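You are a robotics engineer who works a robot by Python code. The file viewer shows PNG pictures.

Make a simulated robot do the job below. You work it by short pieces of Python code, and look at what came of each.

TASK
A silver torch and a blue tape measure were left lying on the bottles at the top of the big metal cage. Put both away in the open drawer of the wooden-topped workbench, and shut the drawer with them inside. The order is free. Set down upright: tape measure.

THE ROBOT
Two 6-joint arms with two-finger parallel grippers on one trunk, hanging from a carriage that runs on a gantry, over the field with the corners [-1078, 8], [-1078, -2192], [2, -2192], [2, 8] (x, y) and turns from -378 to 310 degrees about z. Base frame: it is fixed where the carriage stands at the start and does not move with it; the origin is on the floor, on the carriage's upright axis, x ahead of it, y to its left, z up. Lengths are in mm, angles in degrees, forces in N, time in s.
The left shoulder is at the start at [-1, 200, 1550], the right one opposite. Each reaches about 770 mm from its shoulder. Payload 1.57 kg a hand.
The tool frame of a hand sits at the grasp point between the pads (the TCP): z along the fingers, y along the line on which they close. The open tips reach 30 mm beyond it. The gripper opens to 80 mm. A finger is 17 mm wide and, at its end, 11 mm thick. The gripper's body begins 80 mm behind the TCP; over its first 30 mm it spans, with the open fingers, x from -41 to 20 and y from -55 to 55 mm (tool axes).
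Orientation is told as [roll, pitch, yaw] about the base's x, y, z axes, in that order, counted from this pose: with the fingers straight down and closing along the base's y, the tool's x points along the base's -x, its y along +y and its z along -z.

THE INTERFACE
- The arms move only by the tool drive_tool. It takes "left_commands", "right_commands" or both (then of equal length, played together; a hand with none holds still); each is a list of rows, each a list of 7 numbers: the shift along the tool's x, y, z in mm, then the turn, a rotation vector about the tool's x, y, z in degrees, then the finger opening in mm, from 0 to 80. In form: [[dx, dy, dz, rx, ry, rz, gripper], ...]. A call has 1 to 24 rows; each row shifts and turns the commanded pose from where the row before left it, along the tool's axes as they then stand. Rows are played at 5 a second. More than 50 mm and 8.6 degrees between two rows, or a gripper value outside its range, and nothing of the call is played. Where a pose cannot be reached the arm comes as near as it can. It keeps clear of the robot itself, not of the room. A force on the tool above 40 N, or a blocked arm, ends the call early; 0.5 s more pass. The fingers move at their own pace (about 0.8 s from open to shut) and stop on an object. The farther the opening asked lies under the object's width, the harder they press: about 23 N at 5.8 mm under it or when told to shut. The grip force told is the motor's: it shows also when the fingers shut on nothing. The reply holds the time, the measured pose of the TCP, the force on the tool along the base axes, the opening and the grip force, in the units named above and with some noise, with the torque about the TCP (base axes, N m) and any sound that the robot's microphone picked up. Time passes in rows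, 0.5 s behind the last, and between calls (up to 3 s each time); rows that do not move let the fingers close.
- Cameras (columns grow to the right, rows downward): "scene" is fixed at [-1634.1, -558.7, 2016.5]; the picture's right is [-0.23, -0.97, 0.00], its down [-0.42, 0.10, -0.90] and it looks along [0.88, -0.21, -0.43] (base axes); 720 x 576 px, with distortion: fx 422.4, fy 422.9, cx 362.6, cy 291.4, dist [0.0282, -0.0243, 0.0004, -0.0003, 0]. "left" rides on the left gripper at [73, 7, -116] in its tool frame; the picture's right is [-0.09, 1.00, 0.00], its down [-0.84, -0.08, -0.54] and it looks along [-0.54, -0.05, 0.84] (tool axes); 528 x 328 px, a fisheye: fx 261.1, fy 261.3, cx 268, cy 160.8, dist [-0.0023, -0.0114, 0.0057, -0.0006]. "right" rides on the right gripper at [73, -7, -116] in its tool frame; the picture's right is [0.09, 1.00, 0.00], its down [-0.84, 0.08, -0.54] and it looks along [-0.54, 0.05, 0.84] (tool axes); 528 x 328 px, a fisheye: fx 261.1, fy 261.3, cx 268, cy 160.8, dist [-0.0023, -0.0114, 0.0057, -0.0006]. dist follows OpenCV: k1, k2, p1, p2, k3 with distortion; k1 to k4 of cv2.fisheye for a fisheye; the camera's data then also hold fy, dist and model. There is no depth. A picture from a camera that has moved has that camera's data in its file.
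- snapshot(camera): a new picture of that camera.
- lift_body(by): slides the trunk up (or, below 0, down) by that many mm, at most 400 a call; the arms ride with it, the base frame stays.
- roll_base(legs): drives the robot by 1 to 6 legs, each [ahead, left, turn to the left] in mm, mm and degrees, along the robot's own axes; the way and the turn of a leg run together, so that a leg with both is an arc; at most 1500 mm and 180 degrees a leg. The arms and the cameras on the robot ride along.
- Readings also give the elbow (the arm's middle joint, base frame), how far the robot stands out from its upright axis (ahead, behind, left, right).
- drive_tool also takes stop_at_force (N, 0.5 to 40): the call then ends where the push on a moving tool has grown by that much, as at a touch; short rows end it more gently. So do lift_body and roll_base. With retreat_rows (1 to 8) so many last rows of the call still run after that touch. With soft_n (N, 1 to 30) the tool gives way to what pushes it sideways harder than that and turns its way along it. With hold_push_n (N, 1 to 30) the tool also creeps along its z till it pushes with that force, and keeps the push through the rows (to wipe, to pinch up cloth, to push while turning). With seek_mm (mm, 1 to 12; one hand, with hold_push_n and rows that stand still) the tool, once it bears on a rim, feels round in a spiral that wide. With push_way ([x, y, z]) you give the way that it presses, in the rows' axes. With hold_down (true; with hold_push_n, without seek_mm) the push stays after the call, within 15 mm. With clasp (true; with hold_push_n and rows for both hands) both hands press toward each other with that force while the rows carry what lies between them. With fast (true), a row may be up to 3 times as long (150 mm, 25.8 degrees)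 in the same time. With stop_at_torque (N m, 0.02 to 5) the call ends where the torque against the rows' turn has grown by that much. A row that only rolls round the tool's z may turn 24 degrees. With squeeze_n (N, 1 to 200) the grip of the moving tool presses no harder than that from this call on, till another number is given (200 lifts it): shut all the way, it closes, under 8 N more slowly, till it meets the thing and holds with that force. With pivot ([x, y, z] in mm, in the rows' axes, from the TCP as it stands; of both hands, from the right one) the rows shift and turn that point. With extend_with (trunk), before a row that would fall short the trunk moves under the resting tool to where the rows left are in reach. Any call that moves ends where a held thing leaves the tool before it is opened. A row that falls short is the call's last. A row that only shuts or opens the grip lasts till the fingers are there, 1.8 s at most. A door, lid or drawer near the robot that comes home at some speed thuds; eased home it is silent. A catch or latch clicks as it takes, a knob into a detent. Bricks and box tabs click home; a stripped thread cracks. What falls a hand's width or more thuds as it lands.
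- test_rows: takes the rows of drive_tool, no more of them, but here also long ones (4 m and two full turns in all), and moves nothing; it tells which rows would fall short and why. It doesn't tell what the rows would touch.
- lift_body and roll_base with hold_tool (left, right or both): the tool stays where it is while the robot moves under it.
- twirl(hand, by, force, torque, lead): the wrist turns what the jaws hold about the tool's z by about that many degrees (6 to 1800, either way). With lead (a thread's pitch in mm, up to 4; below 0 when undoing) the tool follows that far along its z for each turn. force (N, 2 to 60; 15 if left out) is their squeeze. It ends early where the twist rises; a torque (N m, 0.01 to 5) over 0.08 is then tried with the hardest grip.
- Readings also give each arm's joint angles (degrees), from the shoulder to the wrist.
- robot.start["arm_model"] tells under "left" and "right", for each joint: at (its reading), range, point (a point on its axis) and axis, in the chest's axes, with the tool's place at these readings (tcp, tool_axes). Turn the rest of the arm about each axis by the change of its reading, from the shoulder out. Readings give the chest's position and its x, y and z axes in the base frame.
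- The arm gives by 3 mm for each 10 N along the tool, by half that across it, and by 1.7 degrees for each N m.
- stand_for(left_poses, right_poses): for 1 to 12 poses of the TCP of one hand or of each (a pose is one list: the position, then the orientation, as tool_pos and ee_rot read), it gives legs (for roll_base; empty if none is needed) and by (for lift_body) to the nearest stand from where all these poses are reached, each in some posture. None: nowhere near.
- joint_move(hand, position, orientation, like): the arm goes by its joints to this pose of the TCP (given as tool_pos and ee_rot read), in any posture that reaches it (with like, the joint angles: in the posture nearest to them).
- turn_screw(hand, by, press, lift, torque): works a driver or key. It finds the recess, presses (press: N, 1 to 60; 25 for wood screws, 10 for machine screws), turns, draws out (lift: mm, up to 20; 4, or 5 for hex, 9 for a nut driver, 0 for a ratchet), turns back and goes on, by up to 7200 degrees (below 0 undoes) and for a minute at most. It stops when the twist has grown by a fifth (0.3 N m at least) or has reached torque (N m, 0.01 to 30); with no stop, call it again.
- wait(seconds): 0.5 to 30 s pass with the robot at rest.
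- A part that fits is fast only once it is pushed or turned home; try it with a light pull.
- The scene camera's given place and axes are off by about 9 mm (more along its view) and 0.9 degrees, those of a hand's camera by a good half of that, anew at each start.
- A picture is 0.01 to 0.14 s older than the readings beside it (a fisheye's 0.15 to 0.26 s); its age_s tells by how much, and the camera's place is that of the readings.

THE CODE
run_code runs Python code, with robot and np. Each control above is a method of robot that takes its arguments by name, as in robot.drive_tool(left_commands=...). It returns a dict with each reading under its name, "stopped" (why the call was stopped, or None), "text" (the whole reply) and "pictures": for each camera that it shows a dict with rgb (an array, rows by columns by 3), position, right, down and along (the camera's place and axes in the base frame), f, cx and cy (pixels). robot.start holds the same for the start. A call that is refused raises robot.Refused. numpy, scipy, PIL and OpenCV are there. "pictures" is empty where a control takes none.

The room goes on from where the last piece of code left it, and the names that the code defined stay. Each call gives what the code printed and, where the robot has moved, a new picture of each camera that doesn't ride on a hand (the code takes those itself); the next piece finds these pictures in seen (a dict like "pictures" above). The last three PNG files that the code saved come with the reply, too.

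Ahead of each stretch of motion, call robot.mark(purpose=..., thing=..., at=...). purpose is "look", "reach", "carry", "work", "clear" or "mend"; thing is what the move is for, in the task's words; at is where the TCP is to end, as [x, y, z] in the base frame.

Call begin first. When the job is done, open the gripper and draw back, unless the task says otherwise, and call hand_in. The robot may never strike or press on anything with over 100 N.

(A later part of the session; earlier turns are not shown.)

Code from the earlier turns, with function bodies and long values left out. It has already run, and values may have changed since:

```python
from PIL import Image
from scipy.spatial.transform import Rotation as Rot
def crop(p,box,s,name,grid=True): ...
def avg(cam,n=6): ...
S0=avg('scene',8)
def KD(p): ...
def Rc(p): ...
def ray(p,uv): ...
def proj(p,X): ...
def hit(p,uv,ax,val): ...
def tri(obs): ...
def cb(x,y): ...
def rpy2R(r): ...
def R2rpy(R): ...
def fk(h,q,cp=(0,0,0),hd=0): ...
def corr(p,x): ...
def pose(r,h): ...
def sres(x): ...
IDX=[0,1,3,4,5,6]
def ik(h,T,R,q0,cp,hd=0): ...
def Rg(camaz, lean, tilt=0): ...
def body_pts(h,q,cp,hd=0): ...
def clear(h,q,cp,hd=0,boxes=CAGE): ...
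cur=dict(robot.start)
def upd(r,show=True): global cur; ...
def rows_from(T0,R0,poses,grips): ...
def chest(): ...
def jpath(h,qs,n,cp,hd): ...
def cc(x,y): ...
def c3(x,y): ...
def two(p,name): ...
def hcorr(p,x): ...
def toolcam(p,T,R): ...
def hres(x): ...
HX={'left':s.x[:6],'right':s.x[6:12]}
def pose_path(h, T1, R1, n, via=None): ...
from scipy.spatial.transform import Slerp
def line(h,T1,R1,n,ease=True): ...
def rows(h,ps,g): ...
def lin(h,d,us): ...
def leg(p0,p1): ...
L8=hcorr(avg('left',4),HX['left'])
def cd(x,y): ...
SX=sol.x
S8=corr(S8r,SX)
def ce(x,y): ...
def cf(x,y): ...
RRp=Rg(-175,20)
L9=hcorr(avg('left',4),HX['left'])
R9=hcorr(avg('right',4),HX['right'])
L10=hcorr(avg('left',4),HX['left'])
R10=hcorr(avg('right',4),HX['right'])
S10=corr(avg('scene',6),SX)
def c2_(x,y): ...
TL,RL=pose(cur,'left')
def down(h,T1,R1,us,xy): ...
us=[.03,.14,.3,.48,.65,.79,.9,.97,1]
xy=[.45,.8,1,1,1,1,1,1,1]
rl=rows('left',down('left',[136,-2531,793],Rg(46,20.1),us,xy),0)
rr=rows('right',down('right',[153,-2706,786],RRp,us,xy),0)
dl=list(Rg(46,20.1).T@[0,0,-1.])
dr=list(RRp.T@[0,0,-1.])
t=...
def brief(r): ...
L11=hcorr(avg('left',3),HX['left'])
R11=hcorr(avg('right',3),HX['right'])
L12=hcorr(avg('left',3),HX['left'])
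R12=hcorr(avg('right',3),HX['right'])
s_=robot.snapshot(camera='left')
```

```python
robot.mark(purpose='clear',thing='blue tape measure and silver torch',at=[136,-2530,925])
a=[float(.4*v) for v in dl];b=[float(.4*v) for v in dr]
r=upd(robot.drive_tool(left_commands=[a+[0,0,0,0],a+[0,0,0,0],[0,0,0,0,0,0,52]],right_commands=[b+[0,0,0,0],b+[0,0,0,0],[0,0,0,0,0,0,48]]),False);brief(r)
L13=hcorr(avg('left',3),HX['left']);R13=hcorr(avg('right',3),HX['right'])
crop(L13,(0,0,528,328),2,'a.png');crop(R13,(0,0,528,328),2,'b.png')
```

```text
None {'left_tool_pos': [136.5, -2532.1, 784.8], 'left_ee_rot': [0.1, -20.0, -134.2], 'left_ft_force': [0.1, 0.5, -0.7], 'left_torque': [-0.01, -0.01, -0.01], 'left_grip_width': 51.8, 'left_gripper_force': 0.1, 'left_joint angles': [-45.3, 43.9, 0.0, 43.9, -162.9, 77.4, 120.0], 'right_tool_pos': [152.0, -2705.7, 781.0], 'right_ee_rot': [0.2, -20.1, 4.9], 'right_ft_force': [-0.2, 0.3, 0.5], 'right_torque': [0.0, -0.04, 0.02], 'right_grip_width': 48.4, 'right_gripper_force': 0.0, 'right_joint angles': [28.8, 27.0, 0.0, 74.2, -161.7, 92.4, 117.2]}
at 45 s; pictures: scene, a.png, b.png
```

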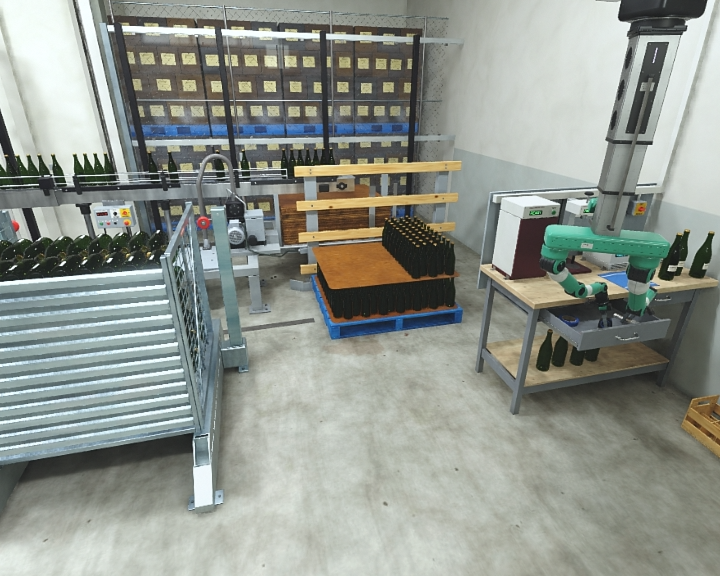

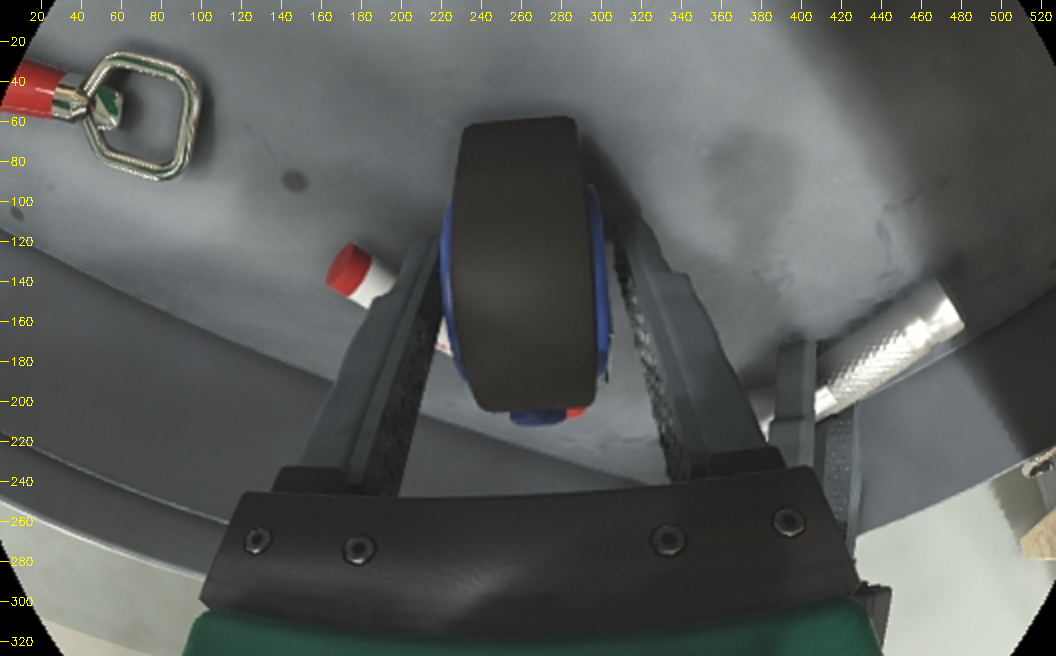

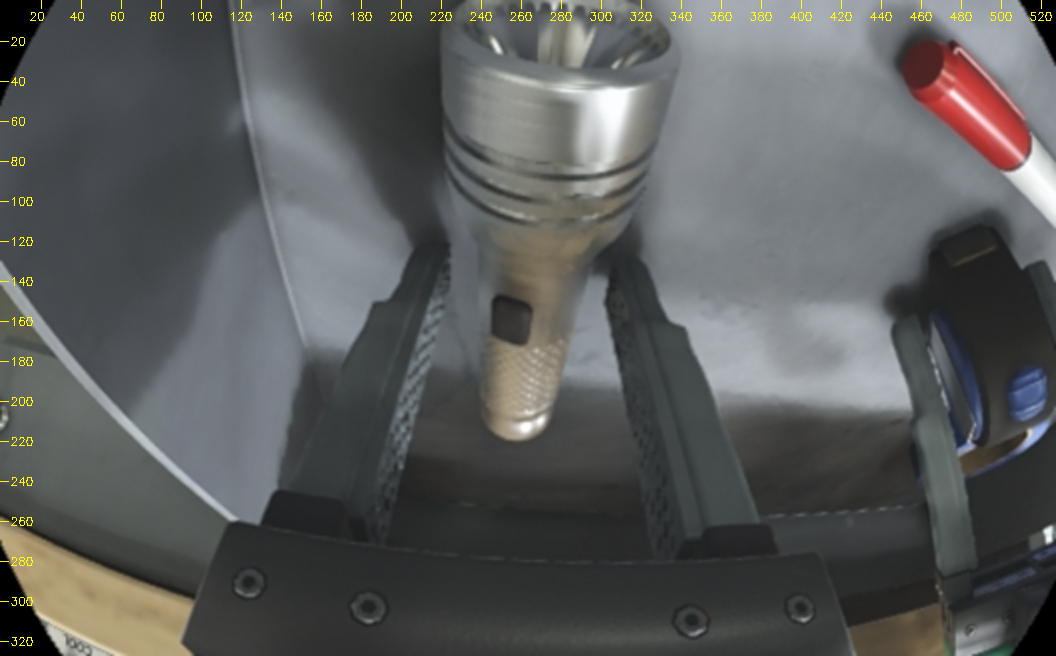

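```python
cp,hd=chest()
def boxes(s):
    return [((258,-3500,857),(950,-2105,898)),((290,-2200,0),(350,-2130,860)),((-38+s,-2815,726),(-12+s,-2210,851)),((-85+s,-2592,778),(-38+s,-2445,802)),((-12+s,-2800,735),(500,-2790,832)),((-12+s,-2230,735),(500,-2215,832)),((600,-2520,890),(950,-2150,1380))]
qR=np.array(cur['right_joint angles'])
for az,lean in((-180,65),(-195,65),(-200,60)):
    Rp=Rg(az,lean);q=qR.copy();q[0]=80;q[4]=-110
    print(az,lean)
    for s in (-20,50,120,190,260,320,370):
        T=np.array([-36+s,-2635,780])-Rp[:,2]*30
        q,e=ik('right',T,Rp,q,cp,hd);print(s,q[IDX],round(e,1),fk('right',q,cp,hd)[2][3])
for q in ([-22,52,0,70,-160,110,125],[-28,50,0,75,-160,110,125]):
    T,R,p=fk('left',q,cp,hd);print(T,R2rpy(R),T+R@[73,7,-116],clear('left',q,cp,hd,boxes(0)))
```

```text
-180 65
-20 [  89.2    9.8   74.9 -120.7  114.9   70.9] 0.0 [ -169.5 -2436.3   942.5]
50 [  77.1    3.9   82.6 -117.1  105.1   78.7] 0.0 [ -143.4 -2414.5   935.3]
120 [  63.     1.2   85.9 -115.2   92.7   85.5] 0.0 [ -129.4 -2402.7   933.1]
190 [  48.3    1.9   85.1 -114.9   79.4   91.6] 0.0 [ -118.6 -2405.9   933.6]
260 [  34.9    6.    80.  -115.5   66.9   96.6] 0.0 [ -100.4 -2422.5   937.5]
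320 [  25.2   11.9   72.  -115.9   57.3   99.3] 0.0 [  -73.8 -2442.9   945.8]
370 [  18.5   18.8   61.8 -114.8   49.8   99. ] 0.0 [  -43.  -2462.1   959.3]
-195 65
-20 [  94.4   -1.    88.4 -117.3  107.6   78.4] 0.0 [ -142.8 -2386.1   931.8]
50 [  80.    -7.4   95.1 -115.3   94.8   85.2] 0.0 [ -124.2 -2357.8   930.6]
120 [  62.1  -10.3   97.8 -115.    78.5   92.6] 0.0 [ -125.1 -2342.3   931.2]
190 [  43.5   -8.9   96.6 -117.2   61.9  101.4] 0.0 [ -130.  -2349.9   930.8]
260 [  27.7   -3.7   91.4 -122.1   48.1  110.9] 0.0 [ -119.3 -2375.1   930.8]
320 [  17.2    3.2   83.5 -127.    38.9  118.4] 0.0 [  -93.2 -2400.8   934.7]
370 [  10.4   10.3   74.2 -130.1   32.3  122.8] 0.0 [  -61.3 -2421.4   943.3]
-200 60
-20 [  93.6   -5.7   98.2 -120.3  104.2   84.6] 0.0 [ -128.2 -2365.9   930.5]
50 [  77.5  -11.7  103.9 -120.    90.1   92.4] 0.0 [ -117.1 -2336.1   931.9]
120 [  57.8  -13.8  105.7 -122.2   73.1  102.4] 0.0 [ -126.9 -2323.6   933.1]
190 [  38.3  -11.4  103.6 -128.3   57.3  115.1] 0.0 [ -135.7 -2338.1   931.7]
260 [  22.6   -5.1   97.6 -137.6   45.9  129. ] 0.0 [ -122.5 -2368.5   930.6]
320 [  12.7    2.4   89.2 -145.9   39.1  139.7] 0.0 [  -93.  -2395.5   934.1]
370 [   6.4   10.    79.6 -151.7   34.1  146.9] 0.0 [  -59.  -2415.6   942.7]
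[  331.5 -2480.2   961.9] [   1.1  -21.5 -117.5] [  386.7 -2384.4  1043.2] 29.82376687279657
[  282.1 -2503.7   966.6] [   4.1  -22.8 -124.6] [  344.9 -2410.5  1045.4] 36.38869327669479
at 45 s; pictures: none, as the robot has not moved
```

```python
Rpush=Rg(-195,65);Tpre=np.array([-62,-2637,782])-Rpush[:,2]*30
TR,RR=pose(cur,'right');TL,RL=pose(cur,'left')
wr=[(TR,RR),(TR+[-4,0,45],RR),(np.array([105,-2700,880]),Rg(-178,27)),(np.array([-10,-2665,895]),Rg(-192,48)),(np.array([-88,-2632,862]),Rg(-198,63)),(Tpre,Rpush)]
q=qR.copy();WR=[]
for T,R in wr:
    q,e=ik('right',T,R,q,cp,hd);WR.append(q);print(q[IDX],round(e,1))
q=np.array(cur['left_joint angles']);WL=[]
for T,R in [(TL,RL),(TL+[0,0,35],RL),(TL+[0,0,72],RL),(TL+[18,6,150],RL)]:
    q,e=ik('left',T,R,q,cp,hd);WL.append(q);print(q[IDX],round(e,1))
WL.append([-28,52,0,74,-160,110,125])
N=20
QL,pL,l1=jpath('left',WL,12,cp,hd);QR,pR,l2=jpath('right',WR,N,cp,hd);print(l1,l2)
QL=np.vstack([QL]+[QL[-1:]]*8);pL=pL+[pL[-1]]*8
for a,b,c,d in zip(QL,pL,QR,pR):
    dm=min(np.linalg.norm(p-q)-r1-r2 for p,r1 in body_pts('left',a,cp,hd) for q,r2 in body_pts('right',c,cp,hd))
    print(b[0],round(clear('left',a,cp,hd,boxes(0))),'|',d[0],d[0]+30*d[1][:,2],round(clear('right',c,cp,hd,boxes(0))),round(dm))
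rl=rows('left',pL,[56,60,64]+[64]*17);rr=rows('right',pR,[48]*4+[0]*16)
print(robot.test_rows(left_commands=rl,right_commands=rr)['text'])
```

```text
[  28.7   26.8   74.2 -161.7   92.3  117.1] 0.0
[  29.2   27.8   83.6 -161.2  102.2  120. ] 0.0
[  37.8   23.8  101.5 -152.1  113.3  122.7] 0.0
[  68.6    5.1  120.3 -127.   111.5  118.9] 0.0
[  95.    -2.2  108.3 -113.   113.3   96.8] 0.0
[  95.2   -0.1   87.9 -117.3  108.5   78.4] 0.0
[ -45.2   43.7   44.1 -162.8   77.2  120.1] 0.0
[ -45.2   42.5   54.8 -163.2   86.3  123. ] 0.0
[ -45.2   43.1   62.6 -163.2   94.4  125.4] 0.0
[ -42.9   47.6   73.  -161.8  109.2  127.8] 0.0
5.916744471799974 8.754714925132575
[  136.6 -2532.    809.5] 13 | [  151.2 -2706.3   802.8] [  161.3 -2705.2   774.6] 21 68
[  136.5 -2532.7   834.1] 21 | [  148.2 -2705.8   824.5] [  158.5 -2704.8   796.3] 27 69
[  136.5 -2531.9   858.7] 39 | [  139.2 -2702.8   843.9] [  149.9 -2701.7   815.9] 32 69
[  138.8 -2529.    883.1] 59 | [  124.9 -2699.4   860.1] [  136.5 -2698.1   832.5] 36 74
[  143.4 -2526.    907.1] 69 | [  109.6 -2698.9   875.2] [  122.6 -2698.    848.2] 40 86
[  151.6 -2525.1   930.2] 70 | [   96.6 -2701.    885. ] [  111.2 -2701.1   858.8] 43 104
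[  169.7 -2528.5   945.8] 55 | [   79.3 -2699.2   888.9] [   95.3 -2700.    863.6] 48 127
[  192.5 -2528.2   955.1] 41 | [   60.8 -2694.6   890.9] [   78.2 -2696.    866.5] 53 153
[  215.9 -2525.8   962.5] 35 | [   42.6 -2688.    892.4] [   61.3 -2690.2   869. ] 59 171
[  239.4 -2521.9   968.9] 40 | [   25.2 -2680.4   893.8] [   45.  -2683.3   871.4] 44 193
[  262.8 -2516.6   974.7] 47 | [    8.7 -2672.5   895. ] [   29.5 -2676.2   873.7] 31 220
[  285.9 -2510.1   980.1] 47 | [   -7.8 -2665.7   895.2] [   13.9 -2670.2   875. ] 20 250
[  285.9 -2510.1   980.1] 47 | [  -26.6 -2660.3   892.4] [   -4.1 -2665.6   873.3] 15 262
[  285.9 -2510.1   980.1] 47 | [  -46.8 -2653.9   887.3] [  -23.5 -2660.    869.4] 10 273
[  285.9 -2510.1   980.1] 47 | [  -65.8 -2646.4   880.8] [  -41.8 -2653.6   864.4] 7 272
[  285.9 -2510.1   980.1] 47 | [  -81.5 -2638.5   872.9] [  -56.8 -2646.6   858.1] 3 271
[  285.9 -2510.1   980.1] 47 | [  -87.5 -2631.2   859.2] [  -61.9 -2639.3   845.7] 4 270
[  285.9 -2510.1   980.1] 47 | [  -84.6 -2628.2   838.1] [  -58.4 -2635.7   825.6] 2 270
[  285.9 -2510.1   980.1] 47 | [  -84.9 -2628.6   816.2] [  -58.5 -2635.8   804. ] -6 271
[  285.9 -2510.1   980.1] 47 | [  -88.3 -2630.    794.7] [  -62. -2637.   782.] -10 273
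every row is in reach
at 45 s; pictures: scene
```

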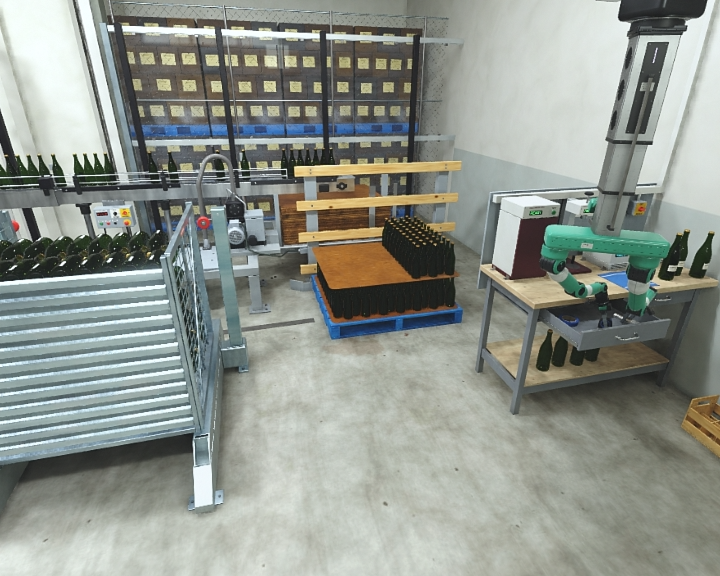

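```python
def clear_closed(q,s=0):
    T,R,_=fk('right',q,cp,hd);pts=body_pts('right',q,cp,hd)[4:]+[(T+R@[0,y,z],9) for y in(-5,5) for z in(24,0,-30,-60)]
    return min(np.linalg.norm(np.maximum(0,np.maximum(np.array(lo)-c,c-np.array(hi))))-r for c,r in pts for lo,hi in boxes(s))
Tpre=np.array([-68,-2640,784])-Rpush[:,2]*30
wr=[(TR,RR),(TR+[-4,0,45],RR),(np.array([105,-2700,884]),Rg(-180,28)),(np.array([-15,-2680,913]),Rg(-196,48)),(np.array([-100,-2645,872]),Rg(-202,62)),(Tpre,Rpush)]
q=qR.copy();WR=[];es=[]
for T,R in wr:
    q,e=ik('right',T,R,q,cp,hd);WR.append(q);es.append(e);print(q[IDX],round(e,1))
QL,pL,l1=jpath('left',WL,11,cp,hd);QR,pR,l2=jpath('right',WR,17,cp,hd);pL=pL+[pL[-1]]*6
cl_=[round(clear_closed(q)) for q in QR];print(cl_,l2)
rl=rows('left',pL,[54,58,64]+[64]*14);rr=rows('right',pR,[48]*4+[0]*13)
t=robot.test_rows(left_commands=rl,right_commands=rr)['text'];print(t)
if t.startswith('every') and min(cl_)>=20 and max(es)<2:
    robot.mark(purpose='reach',thing='drawer',at=[float(v) for v in Tpre])
    r=upd(robot.drive_tool(left_commands=rl,right_commands=rr),False);brief(r)
    L14=hcorr(avg('left',3),HX['left']);R14=hcorr(avg('right',3),HX['right']);S14=corr(avg('scene',5),SX)
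    crop(L14,(0,0,528,328),3,'a.png');crop(R14,(0,0,528,328),2,'b.png');crop(S14,(540,240,690,365),8,'c.png')
```

```text
[  28.7   26.8   74.2 -161.7   92.3  117.1] 0.0
[  29.2   27.8   83.6 -161.2  102.2  120. ] 0.0
[  38.1   23.3  103.1 -151.4  113.   124.9] 0.0
[  68.9    7.5  122.1 -127.2  111.7  124.4] 0.0
[  95.9   -1.1  110.3 -113.3  112.   100.8] 0.0
[  95.8    1.    87.1 -117.3  109.2   78.4] 0.0
[40, 57, 67, 77, 79, 79, 75, 61, 48, 39, 32, 26, 28, 33, 27, 24, 25] 9.238226051584688
every row is in reach
None {'left_tool_pos': [287.2, -2508.9, 981.0], 'left_ee_rot': [4.9, -23.2, -125.0], 'left_ft_force': [-0.5, 0.7, 0.0], 'left_torque': [-0.01, 0.04, 0.0], 'left_grip_width': 63.7, 'left_gripper_force': 0.1, 'left_joint angles': [-28.0, 52.4, 0.0, 73.3, -160.0, 109.9, 124.6], 'right_tool_pos': [-93.4, -2633.5, 797.3], 'right_ee_rot': [0.0, -65.3, -14.9], 'right_ft_force': [-0.5, 0.3, -0.2], 'right_torque': [0.02, 0.0, -0.02], 'right_grip_width': 0.1, 'right_gripper_force': 17.9, 'right_joint angles': [96.0, 1.0, 0.0, 87.0, -117.0, 109.3, 78.5]}
at 49 s; pictures: scene, a.png, b.png, c.png
```

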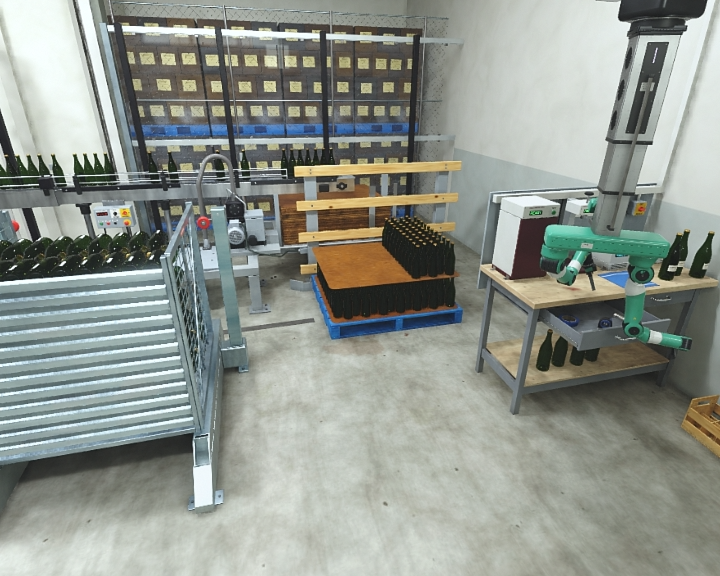

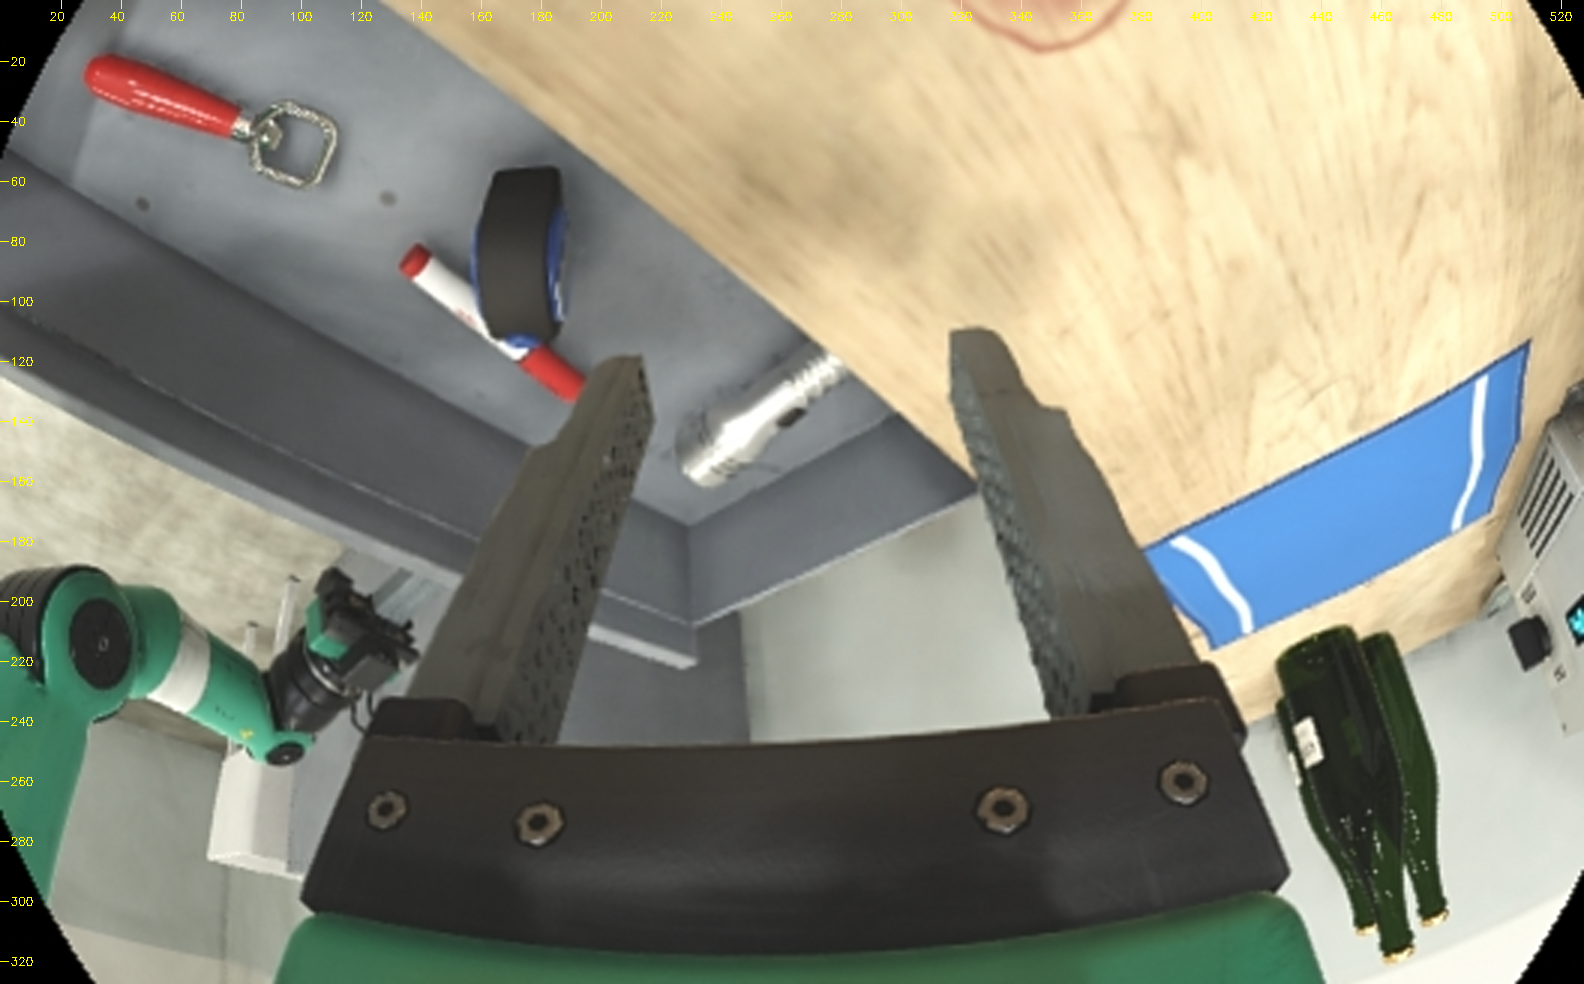

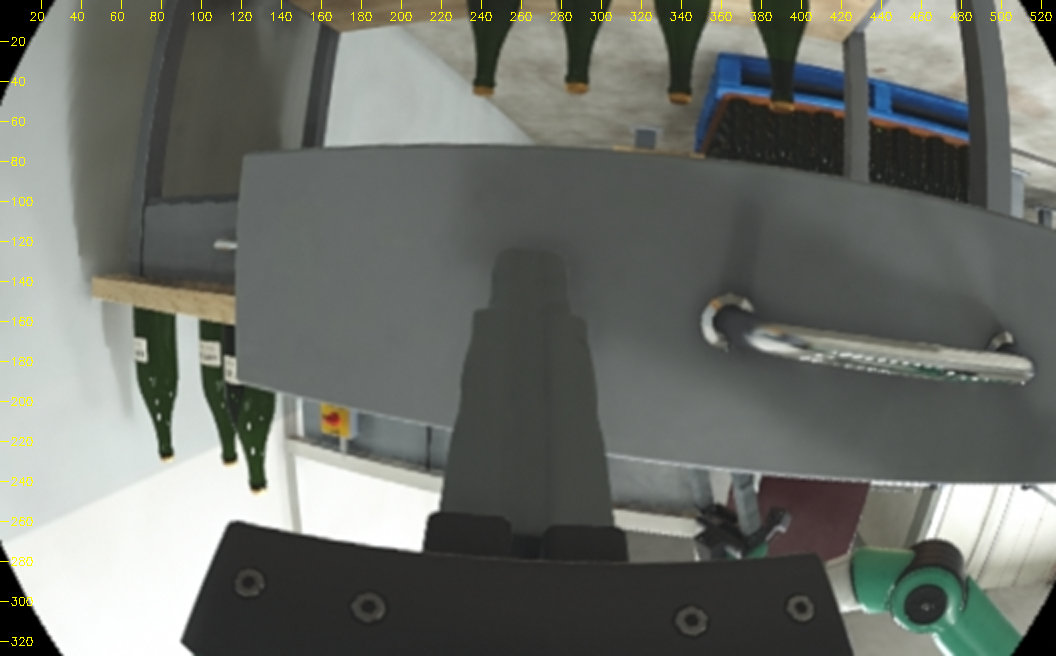

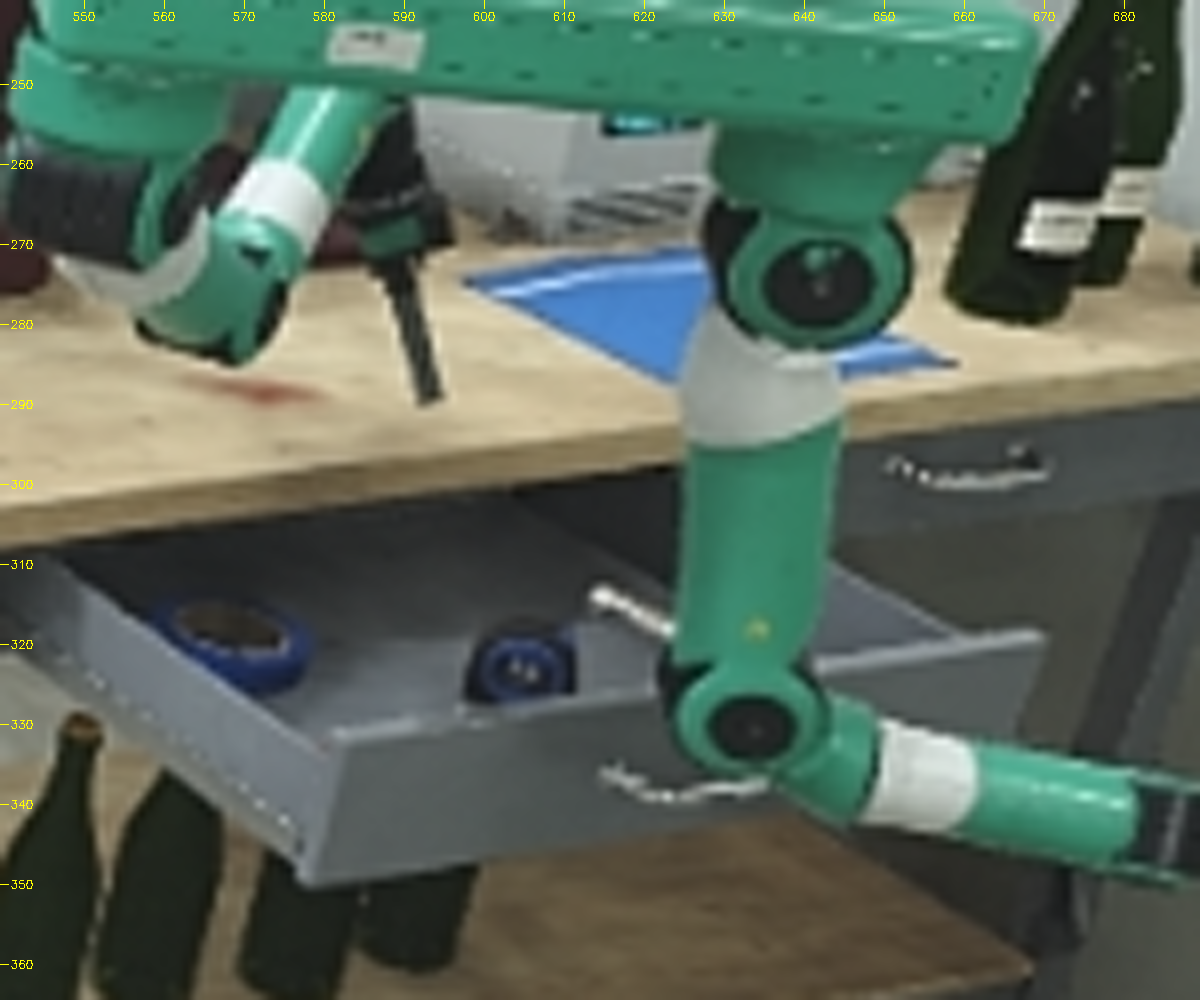

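```python
TR,RR=pose(cur,'right');ux=RR.T@np.array([1.,0,0])
def prow(ds,g=0): return [[float(v*d) for v in ux]+[0,0,0,g] for d in ds]
print(robot.test_rows(right_commands=prow([20]*21))['text'])
robot.mark(purpose='work',thing='drawer',at=[292,-2633,797])
r=upd(robot.drive_tool(right_commands=prow([20,4,3,3,3,3,4]+[25]*7+[4,3,2]),stop_at_force=25));
L15=hcorr(avg('left',3),HX['left']);R15=hcorr(avg('right',3),HX['right']);S15=corr(avg('scene',5),SX)
crop(L15,(0,0,528,328),2,'a.png');crop(R15,(0,0,528,328),2,'b.png');crop(S15,(540,240,690,365),8,'c.png')
```

```text
every row is in reach
t: 58.7
left_tool_pos: [286.0, -2509.4, 980.0]
left_ee_rot: [4.9, -23.2, -125.0]
left_ft_force: [0.1, 0.9, -0.8]
left_torque: [0.0, -0.01, 0.0]
left_grip_width: 63.7
left_gripper_force: 0.1
left_joint angles: [-28.0, 52.5, 0.0, 73.3, -160.0, 109.9, 124.7]
left_elbow: [213.8, -2244.9, 1074.3]
right_tool_pos: [128.1, -2632.8, 797.1]
right_ee_rot: [0.1, -65.1, -15.0]
right_ft_force: [-3.7, -0.1, 1.2]
right_torque: [0.02, 0.0, 0.01]
right_grip_width: 0.1
right_gripper_force: 18.2
right_joint angles: [43.8, -8.0, 0.0, 96.6, -117.5, 62.3, 102.3]
right_elbow: [-129.6, -2355.2, 931.3]
right joints allow a turn about the tool's z of: [70.0, -270.0]
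trunk travel left (down, up): [-234.0, 402.0]
robot x, y, heading: [-24.5, -2193.7, -31.4]
stands out: [476.0, 94.0, 285.0, 407.0]
chest position: [-22.9, -2192.9, 1235.2]
chest axes: [[0.8558, -0.5173, -0.0004], [0.5173, 0.8558, -0.0003], [0.0005, 0.0, 1.0]]
at 59 s; pictures: scene, a.png, b.png, c.png
```

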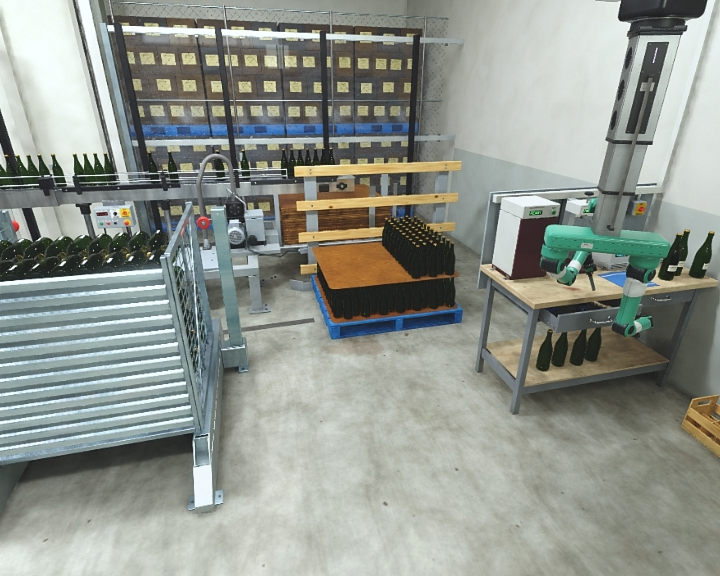

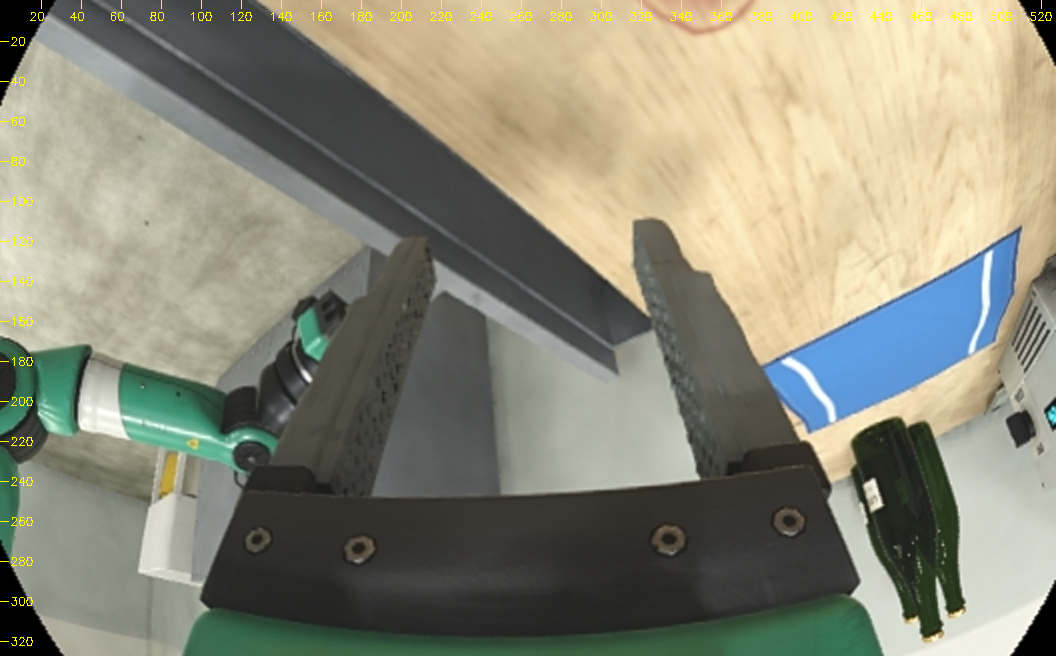

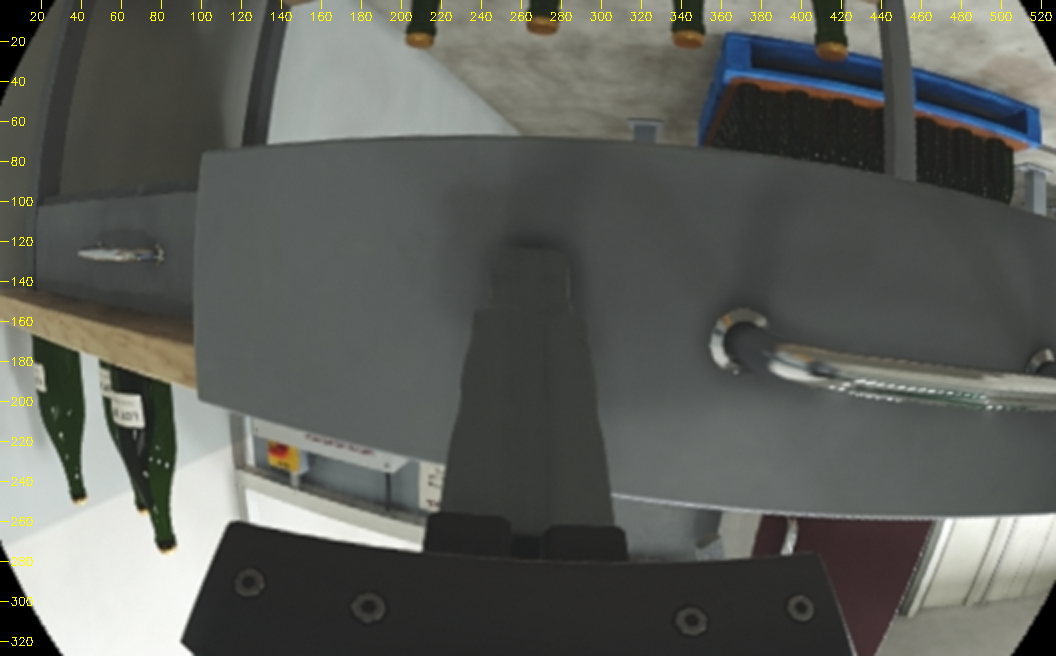

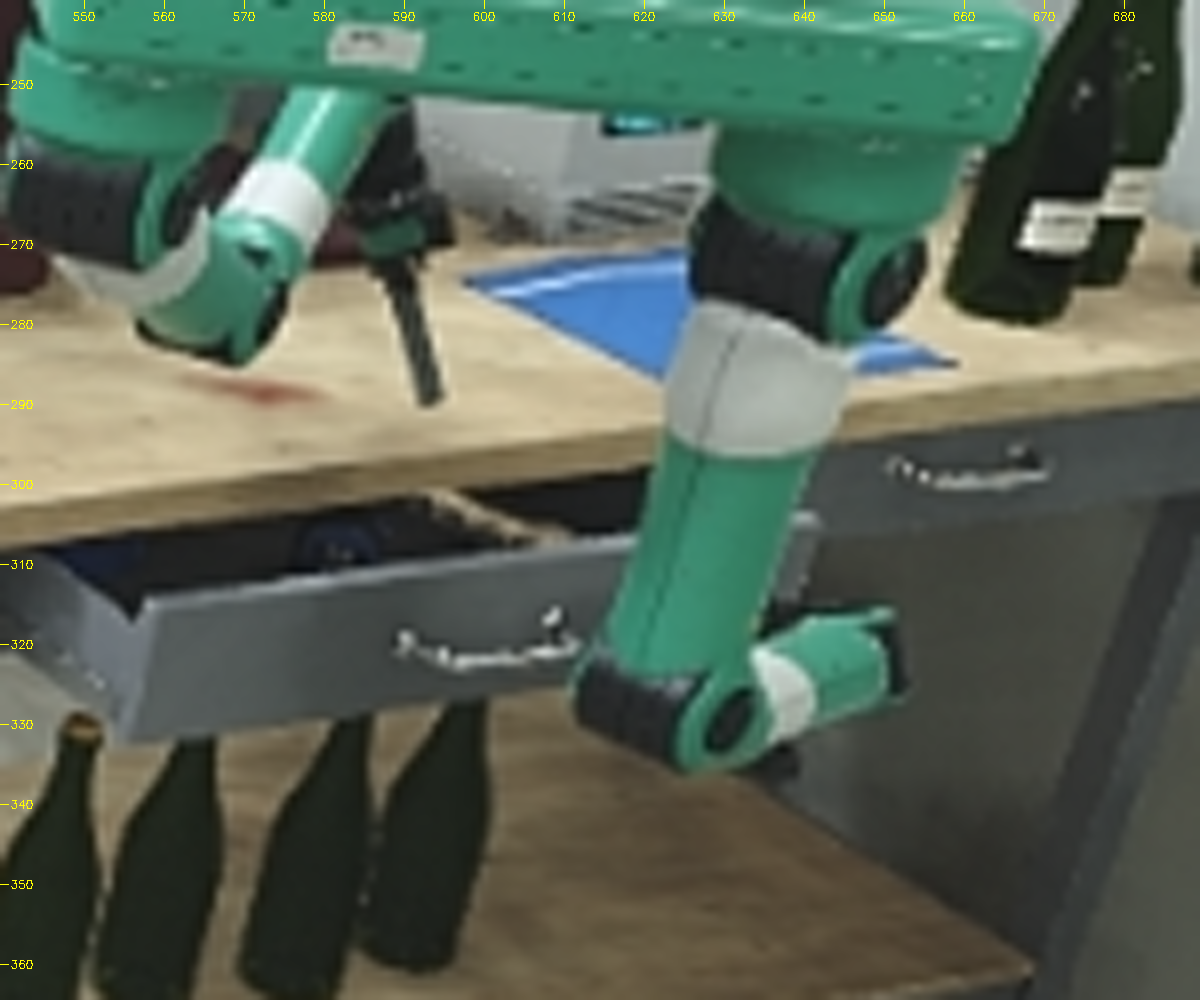

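```python
a=tri([(R15,c2_(160,254)),(R10,c3(84,403)),(S8,ce(1217,130))]);print('closed face at',a)
b=tri([(R15,c2_(740,342)),(S15,(608.6,316.5))]);print('this face',b)
rem=a[0][0]-159;print(rem)
fastpart=float(np.clip(rem-20,100,150))-5
r=upd(robot.drive_tool(right_commands=prow([2,3]+[fastpart/3]*3+[2.2]*19),stop_at_force=11))
L16=hcorr(avg('left',3),HX['left']);R16=hcorr(avg('right',3),HX['right']);S16=corr(avg('scene',5),SX)
crop(R16,(0,0,528,328),3,'b.png');crop(S16,(520,240,700,365),7,'c.png')
```

```text
closed face at (array([  316.4, -3047.1,   798.4]), [2.7, 1.9, 2.6])
this face (array([  163.4, -2573.8,   797.8]), [0.8, 0.8])
157.43448037075706
t: 67.6
left_tool_pos: [285.0, -2509.7, 981.0]
left_ee_rot: [4.9, -23.2, -125.0]
left_ft_force: [0.3, -0.1, 0.6]
left_torque: [-0.01, 0.02, -0.01]
left_grip_width: 63.7
left_gripper_force: 0.1
left_joint angles: [-28.0, 52.4, 0.0, 73.4, -160.0, 109.9, 124.7]
left_elbow: [213.8, -2244.9, 1074.3]
right_tool_pos: [285.4, -2632.6, 795.1]
right_ee_rot: [0.1, -65.1, -15.1]
right_ft_force: [-5.0, -1.4, 0.8]
right_torque: [-0.02, 0.02, -0.03]
right_grip_width: 0.1
right_gripper_force: 18.1
right_joint angles: [13.9, 7.7, 0.0, 78.3, -128.8, 35.6, 121.1]
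right_elbow: [-73.4, -2415.0, 937.3]
right joints allow a turn about the tool's z of: [50.0, -290.0]
trunk travel left (down, up): [-234.0, 402.0]
robot x, y, heading: [-24.4, -2193.7, -31.3]
stands out: [525.0, 94.0, 284.0, 329.0]
chest position: [-23.7, -2192.9, 1235.7]
chest axes: [[0.8559, -0.5172, -0.0006], [0.5172, 0.8559, -0.0006], [0.0008, 0.0002, 1.0]]
heard: click
stopped in row 18 (right hand): the force on the tool changed by as much as was asked; the commanded pose now lies on the row's line, as far along as the tool got
at 68 s; pictures: scene, b.png, c.png
```

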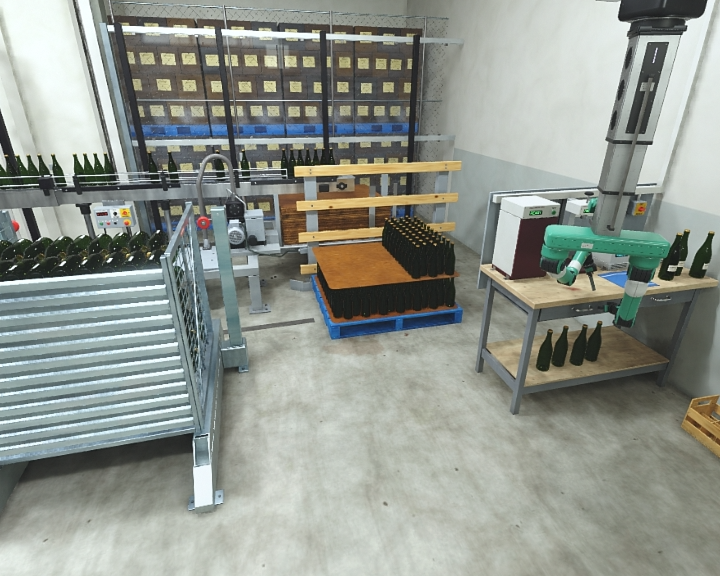

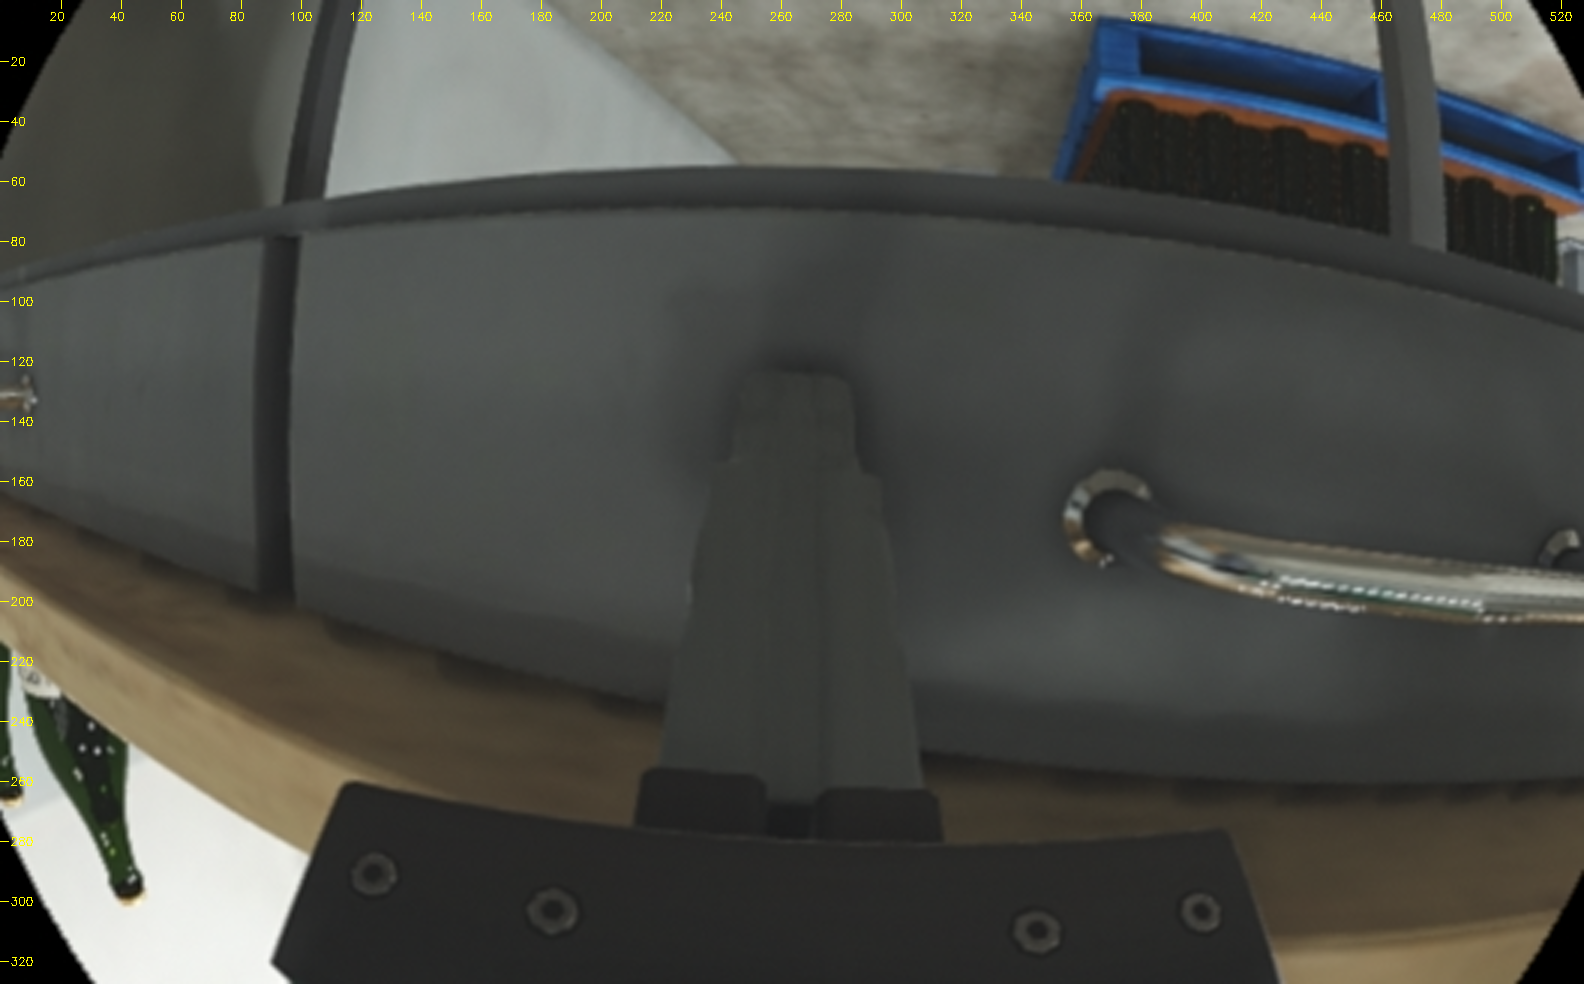

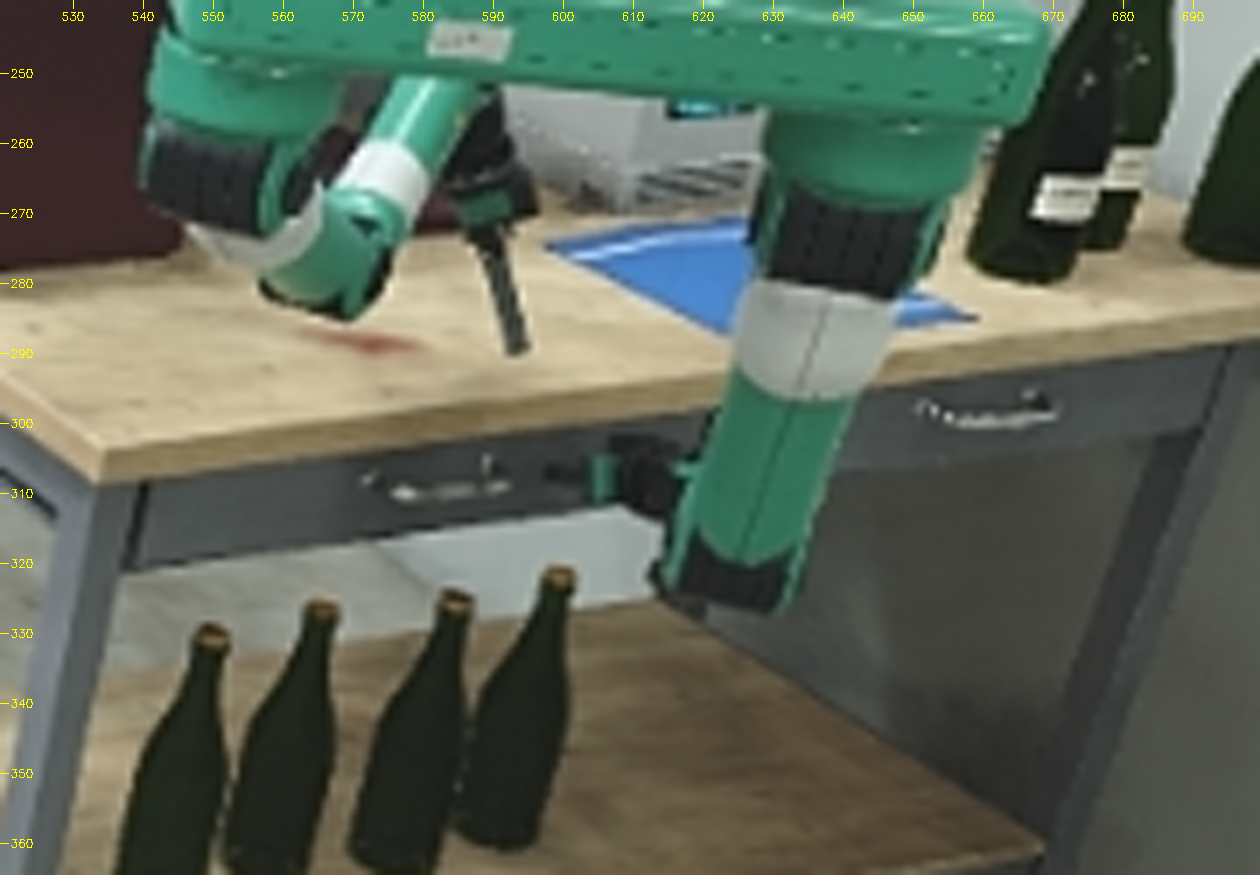

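```python
robot.mark(purpose='clear',thing='drawer',at=[110,-2633,796])
r=upd(robot.drive_tool(right_commands=prow([15,30,35])+prow([35,30,20,10],80)))
R17=hcorr(avg('right',4),HX['right']);S17=corr(avg('scene',6),SX)
crop(R17,(0,0,528,328),3,'b.png');crop(S17,(470,220,720,420),6,'c.png')
d=np.abs(S17['rgb'].astype(int)-S0['rgb'].astype(int)).max(2);Image.fromarray(np.clip(d*3,0,255).astype(np.uint8)).save('a.png')
```

```text
t: 69.5
left_tool_pos: [283.9, -2509.8, 979.9]
left_ee_rot: [4.8, -23.2, -125.1]
left_ft_force: [-0.9, 0.1, -1.6]
left_torque: [-0.07, -0.01, -0.03]
left_grip_width: 63.7
left_gripper_force: 0.2
left_joint angles: [-28.0, 52.4, 0.0, 73.4, -160.0, 109.9, 124.7]
left_elbow: [209.6, -2245.2, 1075.7]
right_tool_pos: [285.3, -2633.0, 795.3]
right_ee_rot: [-0.3, -64.8, -15.1]
right_ft_force: [-9.2, -1.4, -3.1]
right_torque: [0.0, 0.14, -0.02]
right_grip_width: 0.1
right_gripper_force: 0.1
right_joint angles: [13.5, 8.1, 0.0, 78.2, -130.0, 35.5, 122.3]
right_elbow: [-72.8, -2417.4, 939.7]
right joints allow a turn about the tool's z of: [50.0, -290.0]
trunk travel left (down, up): [-235.0, 401.0]
robot x, y, heading: [-25.8, -2194.8, -31.2]
stands out: [526.0, 94.0, 284.0, 328.0]
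chest position: [-25.4, -2193.6, 1235.3]
chest axes: [[0.8551, -0.5185, -0.0012], [0.5185, 0.8551, -0.0008], [0.0015, 0.0001, 1.0]]
stops so far: 1, the hardest at 48 N
stopped in row 3 (right hand): the force on the tool passed its limit at 48 N (the readings are from after the stop); the commanded pose is now the measured one
at 69 s; hardest force stop 48 N; pictures: scene, b.png, c.png, a.png
```

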